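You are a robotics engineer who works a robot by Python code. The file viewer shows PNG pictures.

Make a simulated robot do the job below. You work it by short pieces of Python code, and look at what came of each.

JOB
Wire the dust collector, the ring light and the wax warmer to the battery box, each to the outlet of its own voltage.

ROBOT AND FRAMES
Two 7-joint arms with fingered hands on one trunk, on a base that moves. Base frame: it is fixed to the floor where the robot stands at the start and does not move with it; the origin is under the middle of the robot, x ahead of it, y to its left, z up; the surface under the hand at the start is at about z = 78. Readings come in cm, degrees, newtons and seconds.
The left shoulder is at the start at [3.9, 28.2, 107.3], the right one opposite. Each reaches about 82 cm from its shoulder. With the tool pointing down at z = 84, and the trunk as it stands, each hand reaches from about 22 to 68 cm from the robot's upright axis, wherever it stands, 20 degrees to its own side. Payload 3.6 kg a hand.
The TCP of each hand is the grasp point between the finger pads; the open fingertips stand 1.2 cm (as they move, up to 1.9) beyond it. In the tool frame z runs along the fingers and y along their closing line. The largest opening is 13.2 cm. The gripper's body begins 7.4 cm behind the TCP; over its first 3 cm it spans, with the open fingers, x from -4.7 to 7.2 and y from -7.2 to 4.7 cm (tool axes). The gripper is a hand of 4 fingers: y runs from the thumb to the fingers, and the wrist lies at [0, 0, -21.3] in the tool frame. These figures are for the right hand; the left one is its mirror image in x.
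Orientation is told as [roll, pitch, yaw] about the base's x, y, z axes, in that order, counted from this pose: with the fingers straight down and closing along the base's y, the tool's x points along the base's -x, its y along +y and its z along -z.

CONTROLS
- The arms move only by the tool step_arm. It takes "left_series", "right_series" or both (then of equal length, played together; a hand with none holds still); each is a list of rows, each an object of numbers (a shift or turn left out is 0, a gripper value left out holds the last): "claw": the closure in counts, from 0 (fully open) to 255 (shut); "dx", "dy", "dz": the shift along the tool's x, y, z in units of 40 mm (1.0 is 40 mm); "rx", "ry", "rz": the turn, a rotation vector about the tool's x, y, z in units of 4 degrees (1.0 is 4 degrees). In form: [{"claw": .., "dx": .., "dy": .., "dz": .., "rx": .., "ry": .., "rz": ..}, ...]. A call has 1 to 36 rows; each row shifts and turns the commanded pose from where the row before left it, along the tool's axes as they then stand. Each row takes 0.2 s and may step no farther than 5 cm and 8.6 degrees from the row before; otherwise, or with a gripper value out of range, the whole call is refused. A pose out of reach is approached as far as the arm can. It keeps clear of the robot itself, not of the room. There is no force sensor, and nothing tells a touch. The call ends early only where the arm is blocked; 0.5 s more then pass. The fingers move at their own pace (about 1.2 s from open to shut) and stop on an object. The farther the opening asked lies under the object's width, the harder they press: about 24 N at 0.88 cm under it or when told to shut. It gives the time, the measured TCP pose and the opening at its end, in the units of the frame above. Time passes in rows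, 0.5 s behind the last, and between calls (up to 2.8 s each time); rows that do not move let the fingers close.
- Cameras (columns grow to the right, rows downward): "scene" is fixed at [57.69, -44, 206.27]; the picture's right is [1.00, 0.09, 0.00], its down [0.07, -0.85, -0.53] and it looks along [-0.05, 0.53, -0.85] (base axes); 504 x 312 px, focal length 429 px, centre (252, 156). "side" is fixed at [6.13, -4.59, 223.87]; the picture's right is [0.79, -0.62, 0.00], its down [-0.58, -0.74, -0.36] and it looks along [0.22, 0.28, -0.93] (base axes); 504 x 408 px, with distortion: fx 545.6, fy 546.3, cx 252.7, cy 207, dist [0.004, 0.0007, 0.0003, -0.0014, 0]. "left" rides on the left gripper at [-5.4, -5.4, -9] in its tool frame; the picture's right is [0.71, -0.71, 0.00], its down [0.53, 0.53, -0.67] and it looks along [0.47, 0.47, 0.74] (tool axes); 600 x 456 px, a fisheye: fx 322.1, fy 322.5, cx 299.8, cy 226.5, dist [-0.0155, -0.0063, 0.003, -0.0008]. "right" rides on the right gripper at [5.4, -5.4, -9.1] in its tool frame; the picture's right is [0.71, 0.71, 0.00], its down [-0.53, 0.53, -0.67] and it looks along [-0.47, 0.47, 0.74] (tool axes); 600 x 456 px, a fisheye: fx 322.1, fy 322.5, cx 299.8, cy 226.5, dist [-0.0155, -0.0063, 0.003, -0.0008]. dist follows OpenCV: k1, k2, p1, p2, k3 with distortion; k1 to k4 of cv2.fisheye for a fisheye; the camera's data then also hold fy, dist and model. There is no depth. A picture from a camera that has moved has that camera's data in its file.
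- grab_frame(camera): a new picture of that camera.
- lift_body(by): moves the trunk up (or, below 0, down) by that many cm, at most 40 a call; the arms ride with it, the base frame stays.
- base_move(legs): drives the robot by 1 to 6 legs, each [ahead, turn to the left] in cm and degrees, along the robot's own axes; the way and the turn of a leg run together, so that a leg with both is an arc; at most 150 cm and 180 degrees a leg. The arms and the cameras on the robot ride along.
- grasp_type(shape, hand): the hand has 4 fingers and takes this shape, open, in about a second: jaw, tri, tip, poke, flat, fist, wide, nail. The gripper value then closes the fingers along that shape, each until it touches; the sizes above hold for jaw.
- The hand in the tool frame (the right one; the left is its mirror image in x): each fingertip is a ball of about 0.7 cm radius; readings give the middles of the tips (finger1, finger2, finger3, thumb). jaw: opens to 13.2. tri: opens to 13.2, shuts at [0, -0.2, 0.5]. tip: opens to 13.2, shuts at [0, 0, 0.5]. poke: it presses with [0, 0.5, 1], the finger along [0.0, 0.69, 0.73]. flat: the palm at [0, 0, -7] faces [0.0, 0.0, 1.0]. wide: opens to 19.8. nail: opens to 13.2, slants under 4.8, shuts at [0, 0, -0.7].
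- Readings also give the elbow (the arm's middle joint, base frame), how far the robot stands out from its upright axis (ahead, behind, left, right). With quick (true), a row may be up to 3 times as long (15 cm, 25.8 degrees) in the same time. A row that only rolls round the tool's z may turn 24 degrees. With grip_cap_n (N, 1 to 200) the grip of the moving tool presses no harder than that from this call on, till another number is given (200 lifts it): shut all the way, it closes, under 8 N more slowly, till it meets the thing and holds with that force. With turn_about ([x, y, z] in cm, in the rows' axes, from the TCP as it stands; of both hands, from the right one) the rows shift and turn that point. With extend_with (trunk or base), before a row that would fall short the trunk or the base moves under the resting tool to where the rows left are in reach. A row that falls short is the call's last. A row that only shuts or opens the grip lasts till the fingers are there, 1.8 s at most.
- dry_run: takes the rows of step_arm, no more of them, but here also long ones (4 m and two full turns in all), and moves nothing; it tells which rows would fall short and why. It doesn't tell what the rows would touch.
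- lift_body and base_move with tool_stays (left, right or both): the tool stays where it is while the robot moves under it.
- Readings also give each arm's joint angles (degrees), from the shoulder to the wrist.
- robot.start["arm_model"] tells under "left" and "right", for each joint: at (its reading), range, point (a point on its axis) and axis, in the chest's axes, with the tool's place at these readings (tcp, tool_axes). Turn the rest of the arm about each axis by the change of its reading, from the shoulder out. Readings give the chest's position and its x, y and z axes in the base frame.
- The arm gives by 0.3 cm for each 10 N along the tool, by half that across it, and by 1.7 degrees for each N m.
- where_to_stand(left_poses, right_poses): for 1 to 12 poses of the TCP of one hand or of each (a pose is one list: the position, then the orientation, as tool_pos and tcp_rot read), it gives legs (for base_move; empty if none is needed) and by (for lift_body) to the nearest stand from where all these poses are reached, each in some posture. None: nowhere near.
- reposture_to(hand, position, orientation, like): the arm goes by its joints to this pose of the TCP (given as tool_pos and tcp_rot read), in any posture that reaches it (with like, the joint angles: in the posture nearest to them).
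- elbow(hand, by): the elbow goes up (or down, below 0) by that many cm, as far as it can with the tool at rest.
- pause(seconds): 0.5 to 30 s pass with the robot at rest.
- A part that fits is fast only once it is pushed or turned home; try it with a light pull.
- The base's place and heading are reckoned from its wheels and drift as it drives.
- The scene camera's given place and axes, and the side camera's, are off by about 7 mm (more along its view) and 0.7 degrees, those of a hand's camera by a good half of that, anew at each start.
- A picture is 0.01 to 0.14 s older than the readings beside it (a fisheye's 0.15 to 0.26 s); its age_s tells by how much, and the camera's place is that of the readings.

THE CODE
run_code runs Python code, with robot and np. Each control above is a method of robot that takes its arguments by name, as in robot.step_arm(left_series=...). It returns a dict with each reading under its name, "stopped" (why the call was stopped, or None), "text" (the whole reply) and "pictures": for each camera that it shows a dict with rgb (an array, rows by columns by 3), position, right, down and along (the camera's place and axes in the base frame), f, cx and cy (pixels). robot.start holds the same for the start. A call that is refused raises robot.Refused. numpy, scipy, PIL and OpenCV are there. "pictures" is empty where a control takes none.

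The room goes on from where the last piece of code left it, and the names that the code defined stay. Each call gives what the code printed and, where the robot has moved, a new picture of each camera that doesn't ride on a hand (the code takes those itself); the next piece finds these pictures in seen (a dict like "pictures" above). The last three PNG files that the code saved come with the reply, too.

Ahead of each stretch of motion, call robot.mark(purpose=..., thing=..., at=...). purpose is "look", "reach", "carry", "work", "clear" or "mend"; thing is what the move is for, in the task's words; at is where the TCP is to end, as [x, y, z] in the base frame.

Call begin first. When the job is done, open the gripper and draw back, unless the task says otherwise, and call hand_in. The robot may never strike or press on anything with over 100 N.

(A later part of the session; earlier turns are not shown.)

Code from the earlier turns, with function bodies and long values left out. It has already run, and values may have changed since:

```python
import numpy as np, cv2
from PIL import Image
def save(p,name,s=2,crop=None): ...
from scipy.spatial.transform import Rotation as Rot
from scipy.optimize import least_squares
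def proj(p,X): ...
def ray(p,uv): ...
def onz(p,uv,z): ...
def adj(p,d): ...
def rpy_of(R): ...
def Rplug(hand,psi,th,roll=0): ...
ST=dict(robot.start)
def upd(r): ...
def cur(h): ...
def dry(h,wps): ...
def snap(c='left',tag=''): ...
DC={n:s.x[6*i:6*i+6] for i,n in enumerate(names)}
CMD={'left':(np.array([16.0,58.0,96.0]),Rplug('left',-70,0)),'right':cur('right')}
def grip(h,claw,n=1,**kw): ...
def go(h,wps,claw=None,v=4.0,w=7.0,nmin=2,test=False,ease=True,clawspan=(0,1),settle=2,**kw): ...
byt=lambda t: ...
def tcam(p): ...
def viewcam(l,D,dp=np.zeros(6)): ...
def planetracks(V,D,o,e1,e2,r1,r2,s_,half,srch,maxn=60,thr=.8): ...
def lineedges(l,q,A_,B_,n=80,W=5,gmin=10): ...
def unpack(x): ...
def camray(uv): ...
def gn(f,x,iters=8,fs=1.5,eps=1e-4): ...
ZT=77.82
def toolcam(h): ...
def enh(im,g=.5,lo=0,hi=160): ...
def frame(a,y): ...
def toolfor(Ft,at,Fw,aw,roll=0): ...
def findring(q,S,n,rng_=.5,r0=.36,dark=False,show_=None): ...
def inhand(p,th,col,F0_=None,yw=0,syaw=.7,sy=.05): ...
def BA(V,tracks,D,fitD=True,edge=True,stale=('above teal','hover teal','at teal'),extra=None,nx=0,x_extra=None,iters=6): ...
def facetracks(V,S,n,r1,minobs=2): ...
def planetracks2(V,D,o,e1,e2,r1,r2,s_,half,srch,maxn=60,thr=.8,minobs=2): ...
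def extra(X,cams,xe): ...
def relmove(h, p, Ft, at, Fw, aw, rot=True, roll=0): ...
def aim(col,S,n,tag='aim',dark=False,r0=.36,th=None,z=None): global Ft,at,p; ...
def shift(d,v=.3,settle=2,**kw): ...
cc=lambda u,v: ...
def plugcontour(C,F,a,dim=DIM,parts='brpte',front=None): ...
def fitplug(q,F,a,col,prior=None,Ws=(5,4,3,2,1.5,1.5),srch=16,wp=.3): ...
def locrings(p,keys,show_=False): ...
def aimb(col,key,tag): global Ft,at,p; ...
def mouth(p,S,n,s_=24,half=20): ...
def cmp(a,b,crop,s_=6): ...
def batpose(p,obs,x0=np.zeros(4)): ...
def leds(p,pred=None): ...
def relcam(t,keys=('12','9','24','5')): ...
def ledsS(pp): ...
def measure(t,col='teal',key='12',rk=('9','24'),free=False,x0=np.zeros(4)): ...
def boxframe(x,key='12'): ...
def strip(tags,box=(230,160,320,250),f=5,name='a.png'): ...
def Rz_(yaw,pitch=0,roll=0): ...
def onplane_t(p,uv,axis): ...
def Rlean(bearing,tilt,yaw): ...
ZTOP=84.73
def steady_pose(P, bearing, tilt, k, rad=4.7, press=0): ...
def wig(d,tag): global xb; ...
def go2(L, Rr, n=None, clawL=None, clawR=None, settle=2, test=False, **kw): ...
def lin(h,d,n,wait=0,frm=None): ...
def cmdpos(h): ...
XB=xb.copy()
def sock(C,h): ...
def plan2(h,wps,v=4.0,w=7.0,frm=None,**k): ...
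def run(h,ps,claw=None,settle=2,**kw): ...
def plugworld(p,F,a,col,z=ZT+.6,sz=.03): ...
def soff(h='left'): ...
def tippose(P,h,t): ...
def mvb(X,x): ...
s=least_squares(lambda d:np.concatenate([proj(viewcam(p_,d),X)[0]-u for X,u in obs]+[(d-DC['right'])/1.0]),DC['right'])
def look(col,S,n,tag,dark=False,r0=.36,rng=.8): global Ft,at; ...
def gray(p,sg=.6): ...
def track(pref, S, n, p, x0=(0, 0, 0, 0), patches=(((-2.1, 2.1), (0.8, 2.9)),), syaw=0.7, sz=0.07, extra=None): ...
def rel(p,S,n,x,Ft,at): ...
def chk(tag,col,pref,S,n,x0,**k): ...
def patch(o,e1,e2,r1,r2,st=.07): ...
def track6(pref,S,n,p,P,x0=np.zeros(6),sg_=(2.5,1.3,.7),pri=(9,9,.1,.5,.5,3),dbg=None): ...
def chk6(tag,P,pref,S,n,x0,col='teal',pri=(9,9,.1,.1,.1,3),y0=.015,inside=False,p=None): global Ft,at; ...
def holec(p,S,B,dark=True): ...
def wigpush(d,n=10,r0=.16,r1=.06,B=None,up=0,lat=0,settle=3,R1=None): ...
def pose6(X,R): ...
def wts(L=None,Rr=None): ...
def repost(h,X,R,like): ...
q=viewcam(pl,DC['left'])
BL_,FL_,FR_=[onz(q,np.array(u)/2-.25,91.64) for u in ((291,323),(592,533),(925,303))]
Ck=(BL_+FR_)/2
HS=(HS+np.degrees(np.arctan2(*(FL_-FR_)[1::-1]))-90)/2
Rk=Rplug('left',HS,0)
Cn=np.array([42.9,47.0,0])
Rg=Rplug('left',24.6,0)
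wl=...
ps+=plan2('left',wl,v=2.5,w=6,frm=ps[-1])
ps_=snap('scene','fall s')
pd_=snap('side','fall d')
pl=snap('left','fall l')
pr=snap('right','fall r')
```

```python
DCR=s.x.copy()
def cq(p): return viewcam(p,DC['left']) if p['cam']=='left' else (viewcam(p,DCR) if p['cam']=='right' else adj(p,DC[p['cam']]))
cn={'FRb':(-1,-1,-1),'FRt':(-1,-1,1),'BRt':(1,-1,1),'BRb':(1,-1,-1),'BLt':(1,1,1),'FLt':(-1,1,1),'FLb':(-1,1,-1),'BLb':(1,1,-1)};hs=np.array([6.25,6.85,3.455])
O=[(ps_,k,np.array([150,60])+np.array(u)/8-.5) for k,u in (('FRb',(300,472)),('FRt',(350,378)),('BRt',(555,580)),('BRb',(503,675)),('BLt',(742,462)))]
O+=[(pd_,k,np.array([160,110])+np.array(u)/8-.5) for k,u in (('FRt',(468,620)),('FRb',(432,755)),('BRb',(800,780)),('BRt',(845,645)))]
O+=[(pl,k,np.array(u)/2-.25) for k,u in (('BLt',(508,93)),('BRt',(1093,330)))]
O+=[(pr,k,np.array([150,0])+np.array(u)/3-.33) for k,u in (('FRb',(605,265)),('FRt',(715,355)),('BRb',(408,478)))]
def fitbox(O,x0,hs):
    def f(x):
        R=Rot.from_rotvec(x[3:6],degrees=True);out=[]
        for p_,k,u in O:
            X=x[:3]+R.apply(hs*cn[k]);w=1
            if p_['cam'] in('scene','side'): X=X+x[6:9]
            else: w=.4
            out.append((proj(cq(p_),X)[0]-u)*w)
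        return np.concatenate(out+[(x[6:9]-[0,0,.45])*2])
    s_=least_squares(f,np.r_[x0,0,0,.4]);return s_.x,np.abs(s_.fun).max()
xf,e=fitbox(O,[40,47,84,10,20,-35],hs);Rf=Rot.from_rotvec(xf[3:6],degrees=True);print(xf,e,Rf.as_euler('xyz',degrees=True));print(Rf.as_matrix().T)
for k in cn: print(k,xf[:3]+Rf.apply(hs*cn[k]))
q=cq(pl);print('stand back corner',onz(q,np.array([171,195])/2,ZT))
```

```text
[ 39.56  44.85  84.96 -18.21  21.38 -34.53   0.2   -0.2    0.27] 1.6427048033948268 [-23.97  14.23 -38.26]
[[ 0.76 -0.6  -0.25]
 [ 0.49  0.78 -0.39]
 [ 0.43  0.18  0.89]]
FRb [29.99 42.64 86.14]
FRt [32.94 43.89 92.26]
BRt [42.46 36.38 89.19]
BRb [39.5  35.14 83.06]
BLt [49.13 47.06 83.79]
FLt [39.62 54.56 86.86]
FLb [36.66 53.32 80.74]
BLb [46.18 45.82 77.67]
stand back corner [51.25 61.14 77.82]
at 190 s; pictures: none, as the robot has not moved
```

```python
Mf=Rf.as_matrix();Tf=xf[:3]+Mf[:,2]*3.455;Rgr=Mf@Rplug('left',0,0);print(Tf,rpy_of(Rgr))
robot.mark(purpose='mend',thing='dust collector (slipped; grasp it anew)',at=list(map(float,Tf-1.8*Mf[:,2])))
go('left',[(np.array([42.9,46.5,93]),Rplug('left',15,0)),(np.array([42.5,45.5,98]),Rplug('left',-15,0))],claw=20,v=3,clawspan=(.35,1),settle=0)
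r=upd(robot.base_move(legs=[[-3.5,-57]],tool_stays='left'));print(r['text'])
```

```text
[41.04 45.47 88.02] [-23.97  14.23 -38.26]
stopped: None | t 191.8 left [42.54, 45.44, 97.97] [0.0, 0.0, -15.1] w 9.11 q [75.6, 37.0, -56.3, 53.3, 76.3, -94.9, 81.0] elbow [13.33, 45.62, 117.74] chest [-3.15, -1.83, 119.86]
["left joints allow a turn about the tool's z of: [250.0, -90.0]"]
  lag [ 0.04 -0.06 -0.03] [ 0.   0.  -0.1] tips [[-5.1, 0.01, 0.64], [0.01, 5.06, 0.54], [5.12, -0.06, 0.51], [-0.05, -5.16, 0.61]]
clock: 201.3
left_tool_pos: [44.15, 43.64, 97.97]
left_tcp_rot: [0.1, 0.0, -17.3]
left_grip_width: 18.48
left_shape: wide
left_fingertips: [[-9.85, -0.04, -1.19], [0.01, 9.99, -1.19], [9.85, 0.0, -1.12], [0.08, -9.78, -1.19]]
left_joint angles: [18.9, 139.9, -76.2, 119.8, 131.5, -35.4, 79.5]
left_elbow: [25.74, 43.42, 141.91]
right_tool_pos: [25.03, -21.5, 104.17]
right_tcp_rot: [35.1, 30.3, -84.8]
right_grip_width: 0.0
right_shape: jaw
right_fingertips: [[0.46, 0.03, 0.6], [-0.03, 0.49, 0.52], [-0.56, -0.03, 0.4], [-0.04, -0.55, 0.47]]
right_joint angles: [63.6, 49.2, -57.1, 127.3, 73.7, -55.8, 57.1]
right_elbow: [-6.85, -51.26, 114.6]
trunk travel left (down, up): [-47.8, 19.8]
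robot x, y, heading: [-3.69, 2.9, -36.4]
stands out: [40.6, 25.6, 72.2, 51.7]
chest position: [-3.49, 2.16, 120.06]
chest axes: [[0.8043, -0.5941, -0.0145], [0.5942, 0.8043, -0.0001], [0.0117, -0.0086, 0.9999]]
at 201 s; pictures: scene, side
```

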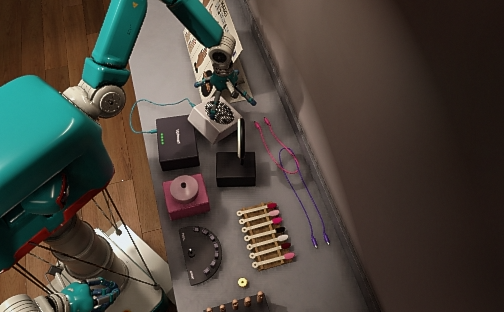

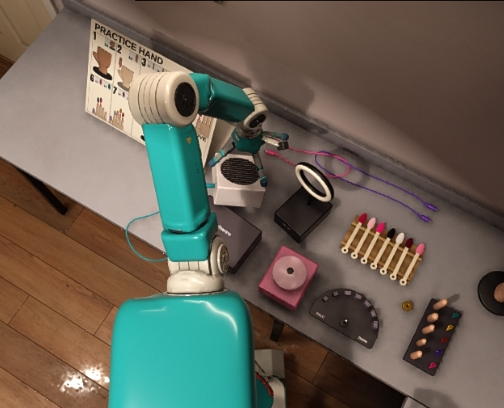

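```python
for h in('left','right'): CMD[h]=(cmdpos(h),cur(h)[1])
print(CMD['left'][0],cur('left')[0])
pl=snap('left','turned1');save(pl,'a.png',2)
```

```text
[44.26 43.65 98.  ] [44.15 43.64 97.97]
at 201 s; pictures: scene, side, a.png
```

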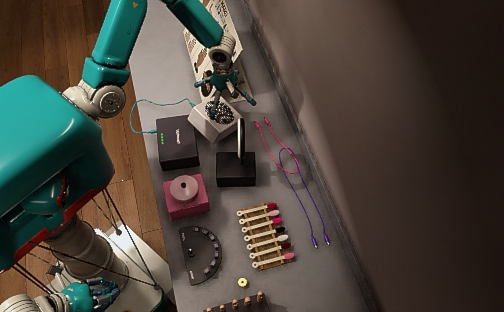

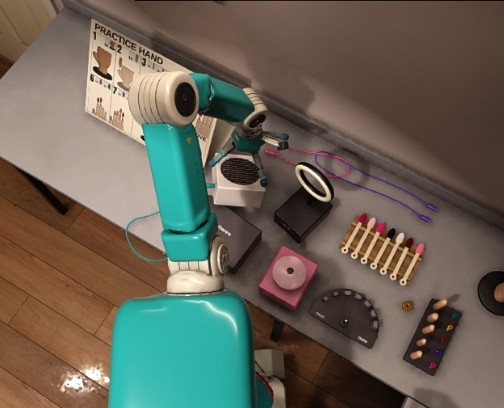

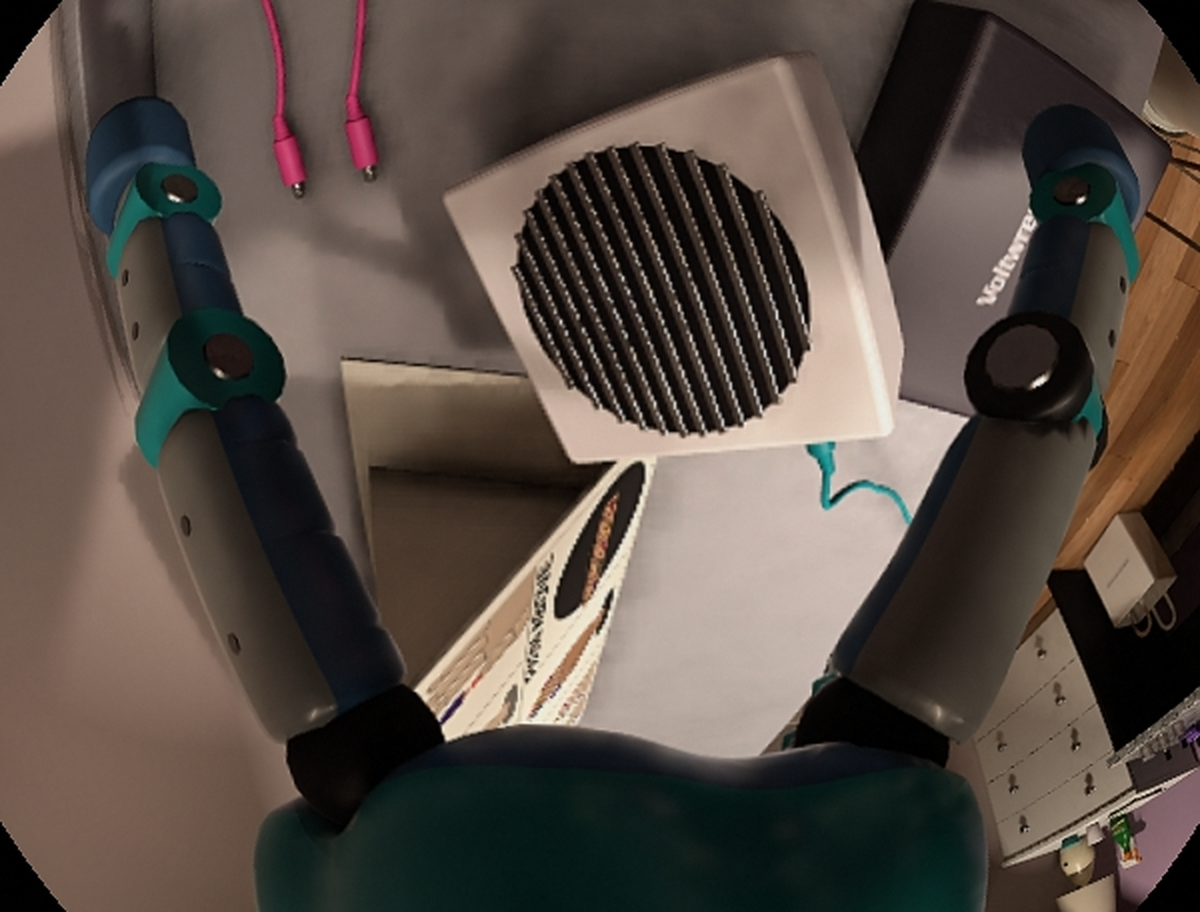

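```python
S_,B_=boxframe(XB)
bat=lambda a,l,z:np.r_[(S_+a*B_[0]+l*B_[1])[:2],z]
q=cq(pl);U=lambda u:np.array(u)/2-.25
LM=[('stand',np.array([51.2,61.2,ZT]),(341,357)),('pink far',np.array([56.24,52.1,78.42]),(299,196)),('pink near',np.array([53.09,50.04,78.42]),(371,180)),('bat BR top',np.array([35.5,29.4,ZTOP]),(995,14)),('bat FR top',bat(0,-14.6,ZTOP),(1172,150))]
def odo(q,LM):
    A=np.array([X[:2] for _,X,_ in LM]);Bq=np.array([onz(q,U(u),X[2])[:2] for _,X,u in LM])
    f=lambda x:(Rot.from_euler('z',x[2],degrees=True).apply(np.c_[A-[40,40],np.zeros(len(A))])[:,:2]+[40,40]+x[:2]-Bq).ravel()
    s_=least_squares(f,np.zeros(3));print('odo',s_.x,'res',s_.fun.reshape(-1,2).round(2).tolist());return s_.x
OD=odo(q,LM)
def W2O(X): X=np.array(X,float);return Rot.from_euler('z',OD[2],degrees=True).apply(X-[40,40,0])+[40+OD[0],40+OD[1],0]
x0=np.r_[W2O(xf[:3]),(Rot.from_euler('z',OD[2],degrees=True)*Rf).as_rotvec(degrees=True)];print('carried over',x0)
O2=[(k,U(u)) for k,u in (('BLt',(443,193)),('BRt',(783,55)),('FRt',(893,436)),('FLt',(571,464)),('BRb',(817,54)),('FRb',(906,355)))]
f=lambda x:np.concatenate([proj(q,x[:3]+Rot.from_rotvec(x[3:],degrees=True).apply(hs*cn[k]))[0]-u for k,u in O2]+[(x-x0)/np.array([.3,.3,.2,1.5,1.5,1.5])])
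s_=least_squares(f,x0);xg=s_.x;print(xg,np.abs(s_.fun).max());Mf=Rot.from_rotvec(xg[3:],degrees=True).as_matrix();Tf=xg[:3]+Mf[:,2]*3.455;Rgr=Mf@Rplug('left',0,0);print(Tf,rpy_of(Rgr))
for nm,d in (('back',Mf[:,0]),('front',-Mf[:,0]),('left',Mf[:,1]),('right',-Mf[:,1])): print(nm,'open tip',Tf+8.6*d-1.6*Mf[:,2])
print('wrist',Tf+19.5*Mf[:,2],'camera',Tf-1.8*Mf[:,2]+Rgr@[-5.4,-5.4,-9])
Cn=W2O([42.9,47.0,0]);Rg=Rplug('left',24.6+OD[2],0)
print(dry('left',[(Tf+6*Mf[:,2],Rgr),(Tf-1.8*Mf[:,2],Rgr),(Tf+[1,0,2],Rgr),(Cn+[0,0,92],Rplug('left',0,0)),(Cn+[0,0,91],Rg),(Cn+[0,0,83],Rg)]))
```

```text
odo [ 0.66 -0.65 -0.95] res [[-0.19, 0.04], [0.06, -0.1], [0.24, 0.06], [0.15, 0.1], [-0.26, -0.1]]
carried over [ 40.3   44.21  84.96 -18.05  21.55 -35.46]
[ 40.11  44.24  84.94 -17.24  22.27 -35.71] 2.3081187165353185
[41.62 44.77 88.  ] [-23.51  15.08 -39.59]
back open tip [47.32 39.23 84.35]
front open tip [34.52 49.82 88.82]
left open tip [45.26 51.17 83.27]
right open tip [36.58 37.88 89.9 ]
wrist [ 50.16  47.81 105.27] camera [46.07 38.4  95.05]
every row is in reach
left fingertips at the last pose, as now bent (base frame): [[52.8, 50.3, 84.2], [39.8, 55.4, 84.2], [34.7, 42.4, 84.2], [47.7, 37.4, 84.2]]
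at 201 s; pictures: scene, side
```

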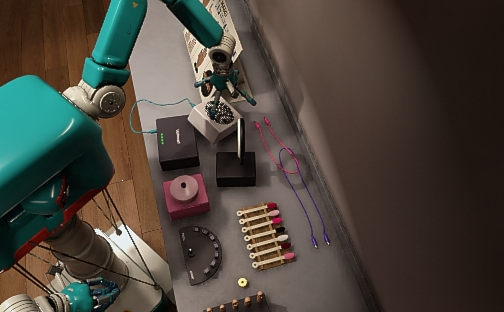

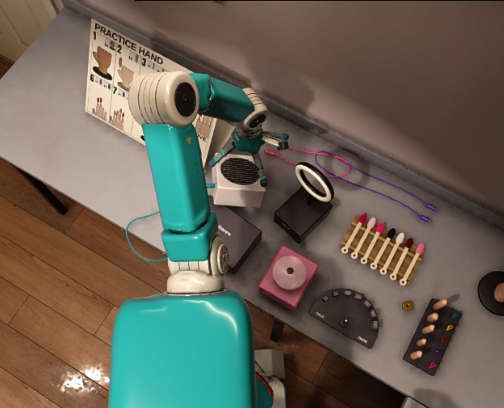

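```python
Rg2=Mf@Rplug('left',-90,0);e3=Mf[:,2]
wl=[(np.array([43.8,45.6,98.3]),Rplug('left',-30,0)),(np.array([43.5,46,97.5]),Rplug('left',-85,0)),(Tf+6.5*e3,Rg2),(Tf+3*e3,Rg2)]
Rg=Rplug('left',24.6+OD[2]-90,0)
print(dry('left',wl+[(Tf-1.8*e3,Rg2),(Tf+[1,0,2],Rg2),(Cn+[0,0,92],Rplug('left',-90,0)),(Cn+[0,0,91],Rg),(Cn+[0,0,83],Rg)]))
go('left',wl,claw=50,v=2.5,w=7.5,clawspan=(0,.1),settle=2)
pl=snap('left','regrasp hover');save(pl,'a.png',2)
```

```text
every row is in reach
left fingertips at the last pose, as now bent (base frame): [[47.7, 37.3, 84.2], [52.8, 50.3, 84.2], [39.8, 55.4, 84.2], [34.8, 42.4, 84.2]]
stopped: None | t 205.7 left [42.79, 45.26, 90.5] [-16.4, -22.7, -122.9] w 16.06 q [43.6, 115.6, -100.6, 92.3, 136.9, -65.5, -40.3] elbow [32.28, 47.55, 130.59] chest [-3.46, 2.15, 120.06]
["left joints allow a turn about the tool's z of: [130.0, -210.0]"]
  lag [-0.15  0.02 -0.16] [-0.02  0.04  0.22] tips [[-8.55, 0.02, -0.26], [-0.02, 8.67, -0.34], [8.6, -0.05, -0.35], [0.03, -8.59, -0.43]]
at 206 s; pictures: scene, side, a.png
```

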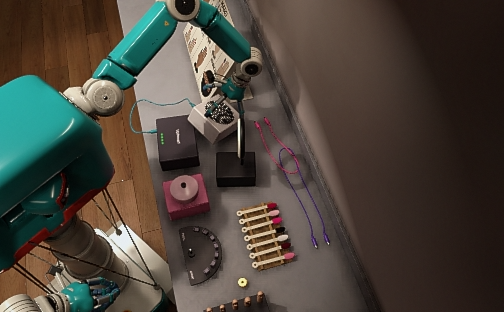

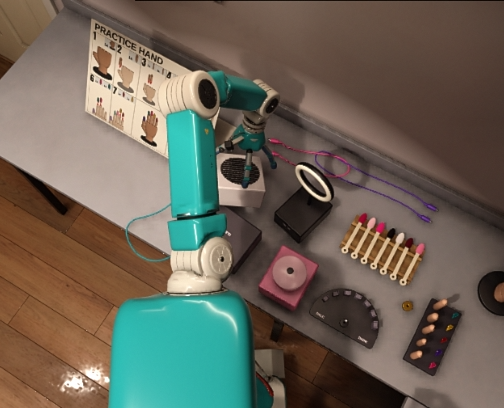

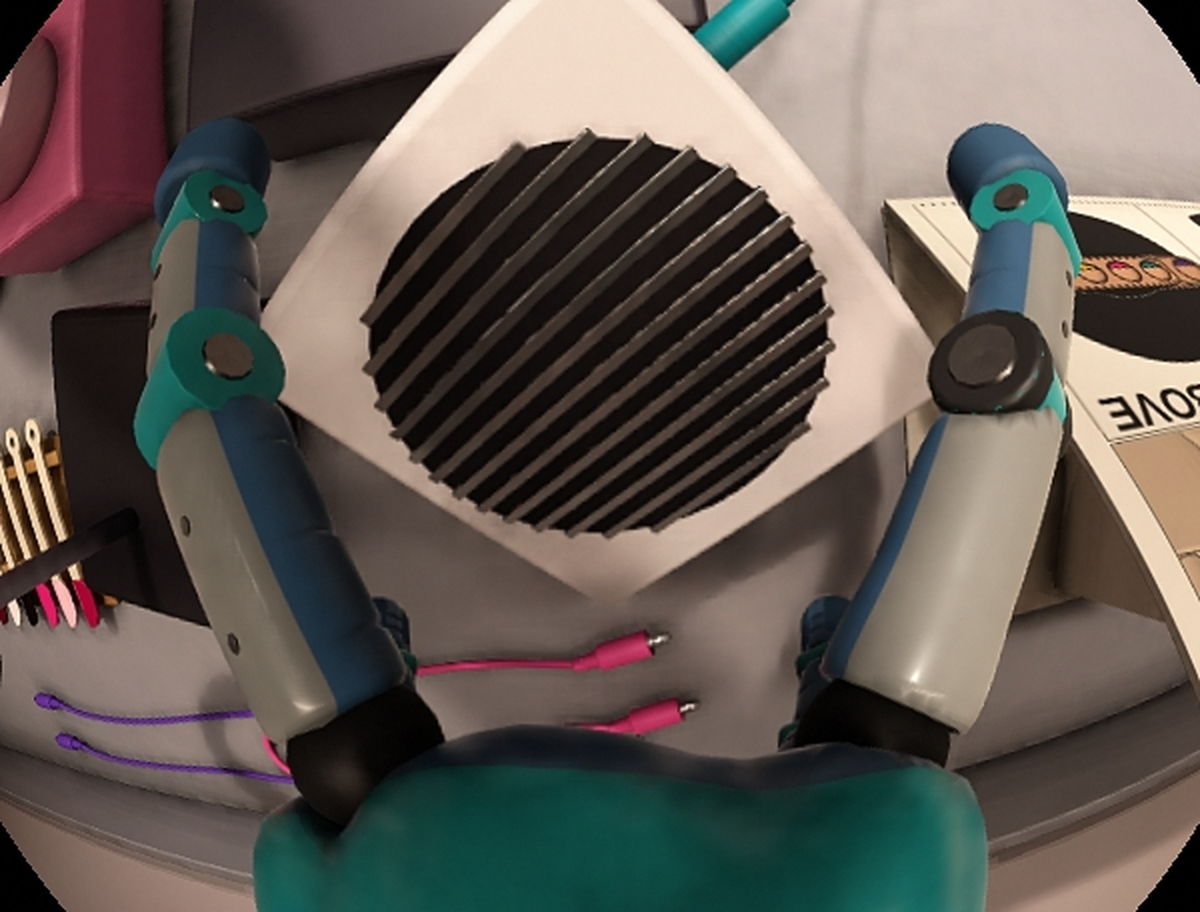

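```python
qt=tcam(pl)
E4=[(0,-1,6.85,[(275,295),(370,160),(500,15)]),(1,-1,6.25,[(680,25),(810,185),(925,345)]),(1,1,6.25,[(290,408),(440,503),(580,593)]),(0,1,6.85,[(640,590),(780,497),(925,402)])]
def f(x):
    R=Rot.from_rotvec(x[3:],degrees=True).as_matrix();out=[]
    for ax,sg,hw,us in E4:
        for u in us:
            d=ray(qt,U(u));C=qt['position'];t=((x[:3]-C)@R[:,2])/(d@R[:,2]);P=R.T@(C+t*d-x[:3]);out.append((P[ax]-sg*(hw-.05))/.05)
    return np.r_[out,x[3:5]/2]
s_=least_squares(f,[0,0,2.9,0,0,0]);print(s_.x,np.abs(s_.fun).max());xt=s_.x
```

```text
[-0.11  0.08  2.85 -2.97 -0.16  1.14] 2.368996939229717
at 206 s; pictures: none, as the robot has not moved
```

```python
X0,R0=CMD['left'];R1=R0@Rot.from_rotvec([-1.5,0,1.1],degrees=True).as_matrix()
go('left',[(X0+R0@[-.1,.08,4.2],R1)],v=1.5,settle=2)
grip('left',255)
r=upd(robot.pause(seconds=1.5));print(ST['left_fingertips'],ST['left_grip_width'],cur('left')[0]-CMD['left'][0])
pl=snap('left','regrasped');save(pl,'a.png',1.5)
```

```text
stopped: None | t 207.1 left [41.21, 44.58, 86.93] [-14.5, -22.9, -124.1] w 16.06 q [40.9, 113.0, -103.5, 95.2, 138.4, -56.6, -42.3] elbow [33.2, 47.47, 129.59] chest [-3.45, 2.15, 120.06]
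["left joints allow a turn about the tool's z of: [130.0, -210.0]"]
  lag [ 0.11  0.12 -0.03] [0.08 0.03 0.16] tips [[-8.55, 0.02, -0.26], [-0.02, 8.67, -0.34], [8.6, -0.05, -0.35], [0.03, -8.59, -0.43]]
stopped: None | t 209.0 left [41.11, 44.68, 86.88] [-14.4, -22.6, -124.1] w 14.14 q [41.0, 113.2, -103.4, 95.1, 138.4, -56.6, -42.3] elbow [33.41, 47.34, 129.55] chest [-3.34, 2.14, 120.01]
["left joints allow a turn about the tool's z of: [130.0, -210.0]"]
[[-7.92, 0.1, 0.04], [0.03, 7.57, 0.41], [7.81, 0.04, 0.16], [0.0, -7.2, 0.57]]
[[-7.92, 0.1, 0.04], [0.03, 7.57, 0.41], [7.81, 0.04, 0.16], [0.0, -7.2, 0.57]] 14.12 [-0.    0.22 -0.08]
at 211 s; pictures: scene, side, a.png
```

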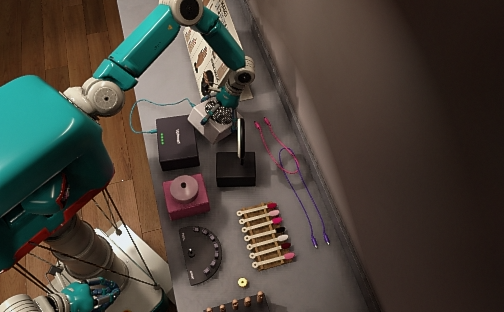

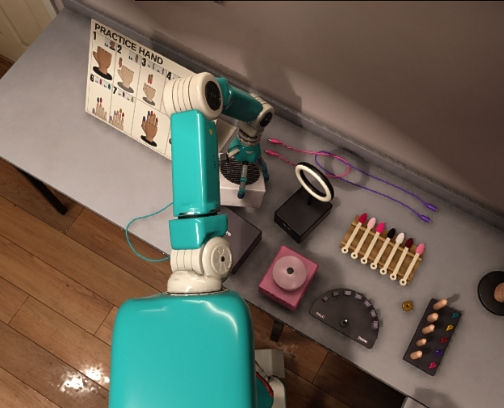

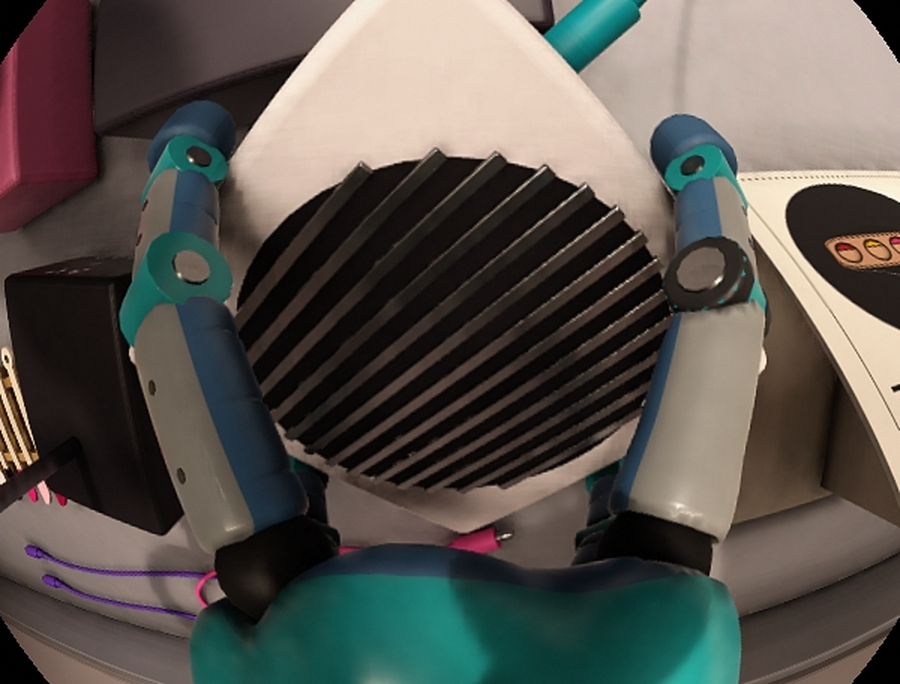

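```python
X0,R0=CMD['left']
go('left',[(X0-R0[:,2]*.7,R0)],v=.25,settle=4)
pl2=snap('left','regrasp up');Image.fromarray(np.hstack([pl['rgb'],pl2['rgb']])).resize((1800,684)).save('a.png')
Image.fromarray(np.hstack([byt('dust lifted')['rgb'],pl2['rgb']])).resize((1800,684)).save('b.png')
```

```text
stopped: None | t 212.6 left [41.35, 44.66, 87.34] [-14.7, -23.0, -123.9] w 12.74 q [41.2, 113.4, -103.0, 94.6, 138.5, -57.9, -42.3] elbow [32.97, 47.29, 129.87] chest [-3.32, 2.16, 120.0]
["left joints allow a turn about the tool's z of: [130.0, -210.0]"]
  lag [-0.05  0.08 -0.24] [0.1  0.23 0.28] tips [[-7.57, -0.04, 0.32], [0.03, 7.11, 0.51], [7.4, -0.01, 0.26], [0.05, -6.82, 0.69]]
at 213 s; pictures: scene, side, a.png, b.png
```

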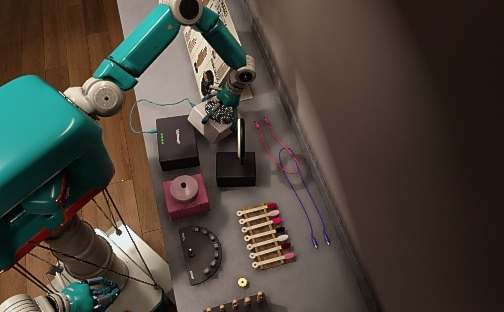

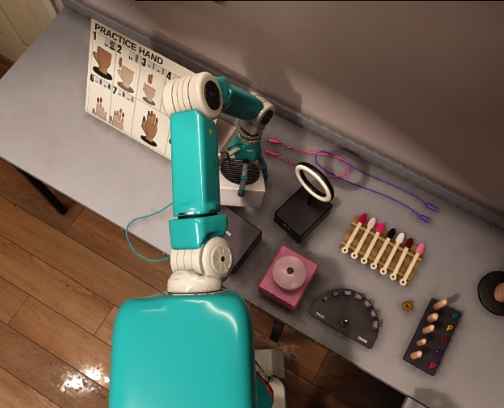

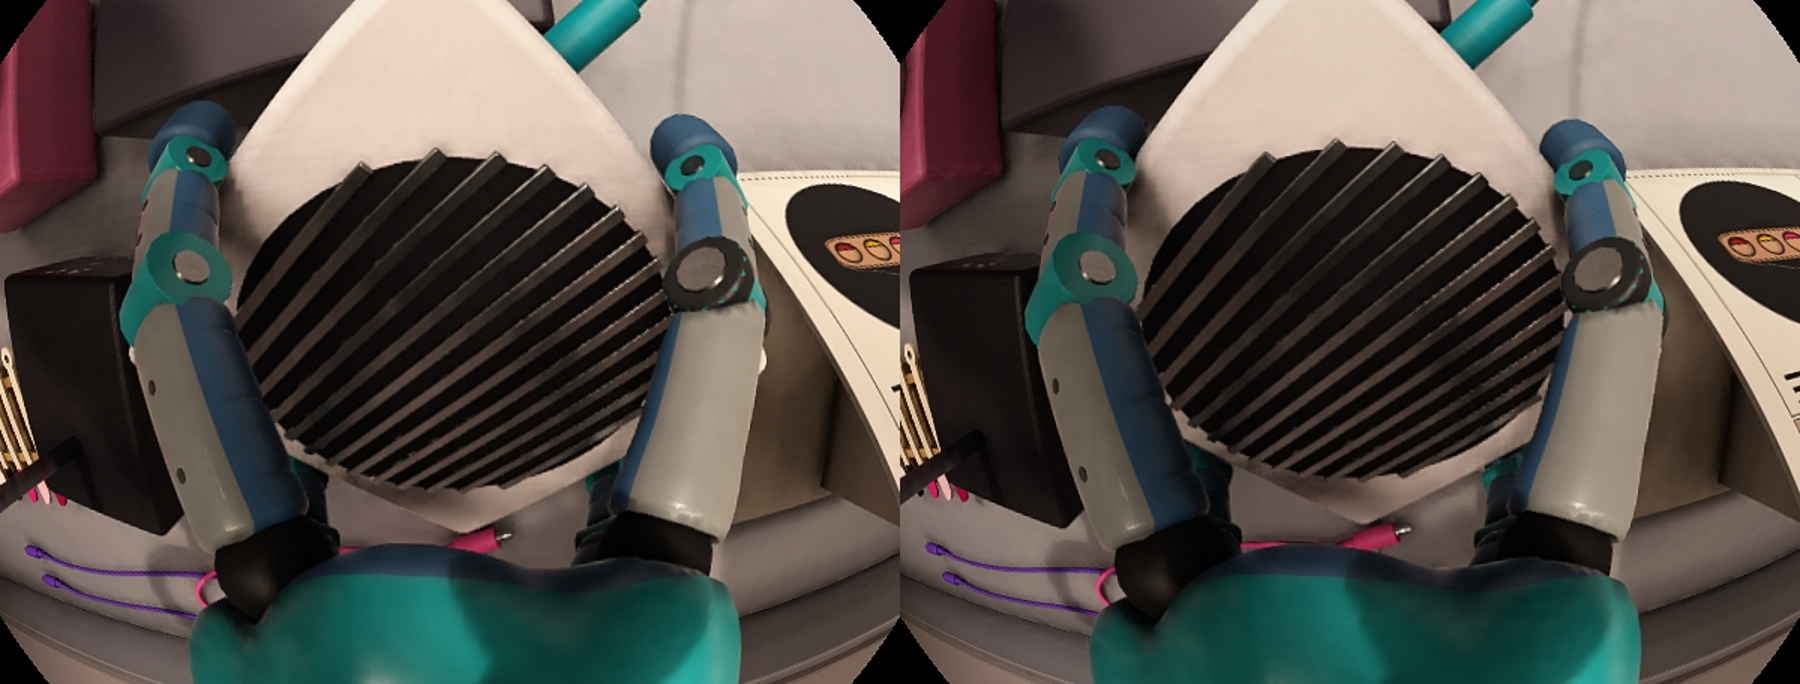

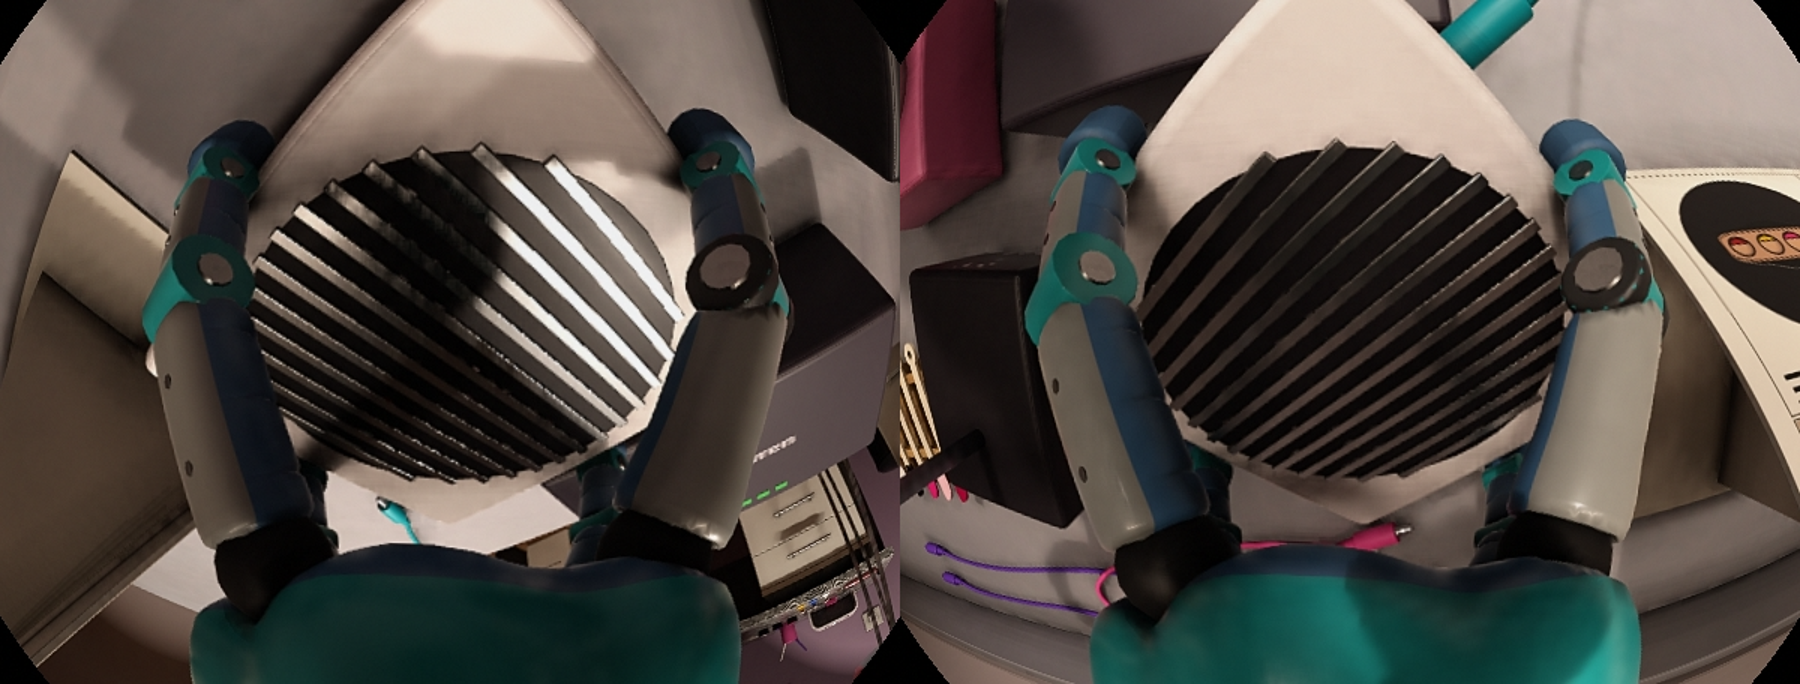

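```python
X0,R0=CMD['left']
go('left',[(X0+[.15,.05,1.1],R0)],v=.35,settle=5)
pl3=snap('left','regrasp lift');Image.fromarray(np.hstack([pl2['rgb'],pl3['rgb']])).resize((1800,684)).save('a.png')
def shiftof(pa,pb,box=(230,120,370,300)):
    a=gray(pa,1)[box[1]:box[3],box[0]:box[2]];b=gray(pb,1)[box[1]:box[3],box[0]:box[2]]
    M=np.eye(2,3,dtype=np.float32);cc,M=cv2.findTransformECC(a,b,M,cv2.MOTION_AFFINE);c=np.array([a.shape[1]/2,a.shape[0]/2,1]);print('shift px',M@c-c[:2],'scale',np.sqrt(np.linalg.det(M[:,:2])),cc)
shiftof(pl2,pl3)
```

```text
stopped: None | t 215.1 left [41.51, 44.66, 88.56] [-14.5, -22.8, -124.1] w 12.52 q [41.6, 115.2, -101.9, 95.7, 137.6, -59.1, -41.5] elbow [32.67, 47.61, 130.68] chest [-3.31, 2.19, 120.0]
["left joints allow a turn about the tool's z of: [130.0, -210.0]"]
  lag [-0.04  0.03 -0.12] [ 0.16 -0.03  0.16] tips [[-7.46, -0.02, 0.3], [0.0, 7.06, 0.49], [7.4, -0.01, 0.26], [-0.01, -6.75, 0.57]]
shift px [0.89 0.01] scale 1.0086253 0.9365392972252076
at 215 s; pictures: scene, side, a.png
```

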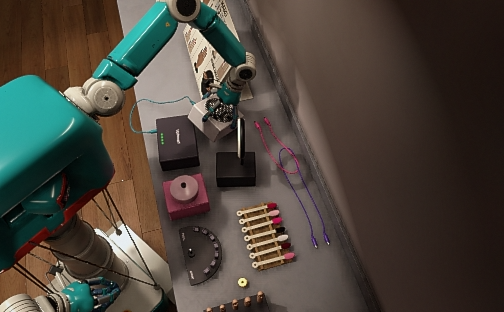

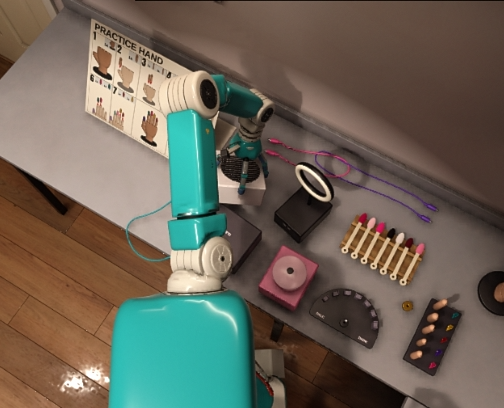

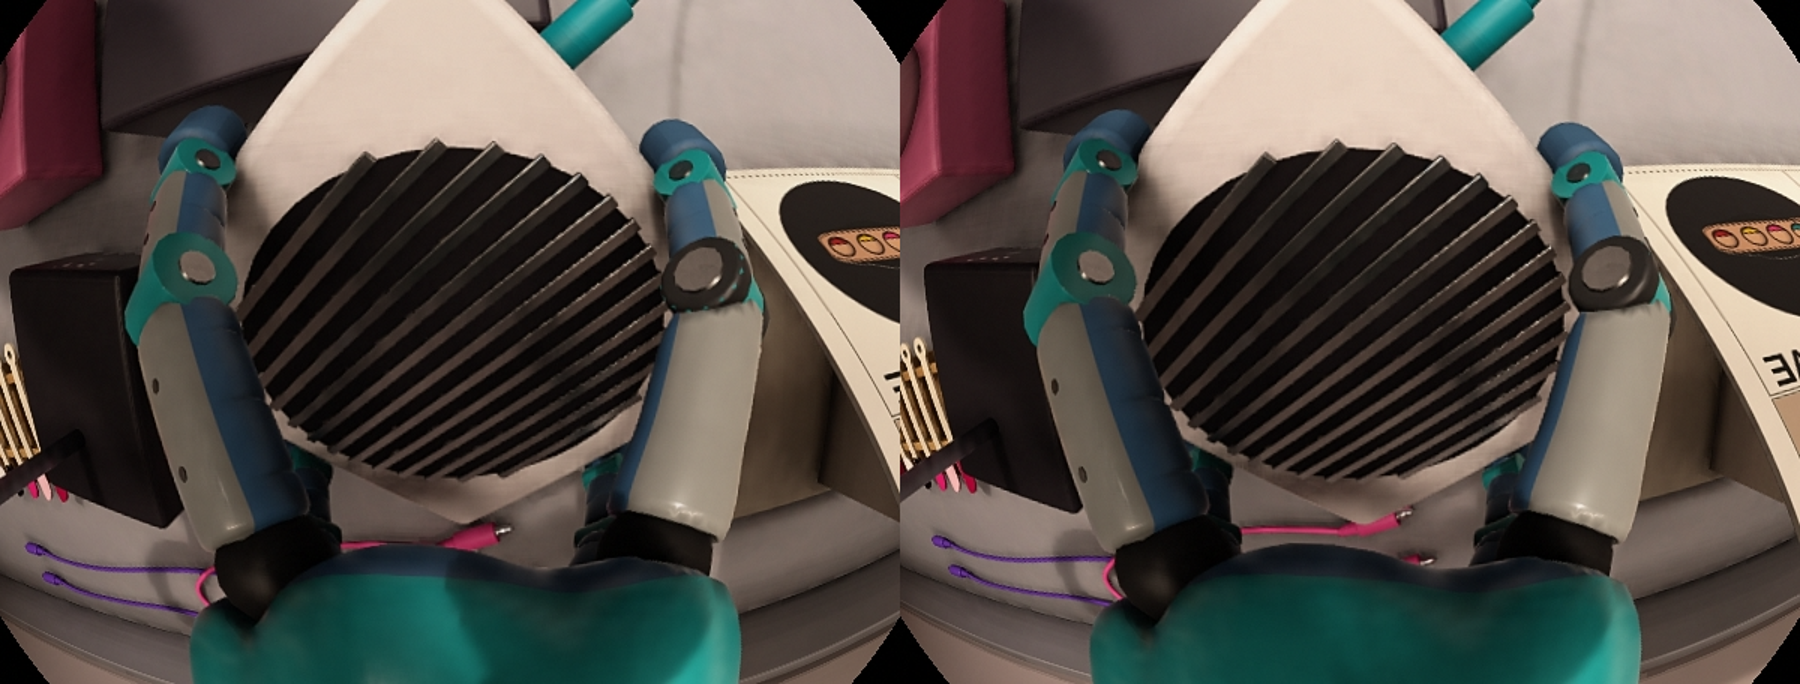

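```python
ps=snap('scene','c3 s');pd=snap('side','c3 d');pl=snap('left','c3 l')
save(ps,'a.png',4,(80,20,380,260));save(pd,'b.png',4,(130,40,430,300));save(pl,'c.png',2)
print(cn if 'cn' in globals() else None)
```

```text
{'FRb': (-1, -1, -1), 'FRt': (-1, -1, 1), 'BRt': (1, -1, 1), 'BRb': (1, -1, -1), 'BLt': (1, 1, 1), 'FLt': (-1, 1, 1), 'FLb': (-1, 1, -1), 'BLb': (1, 1, -1)}
at 215 s; pictures: a.png, b.png, c.png
```

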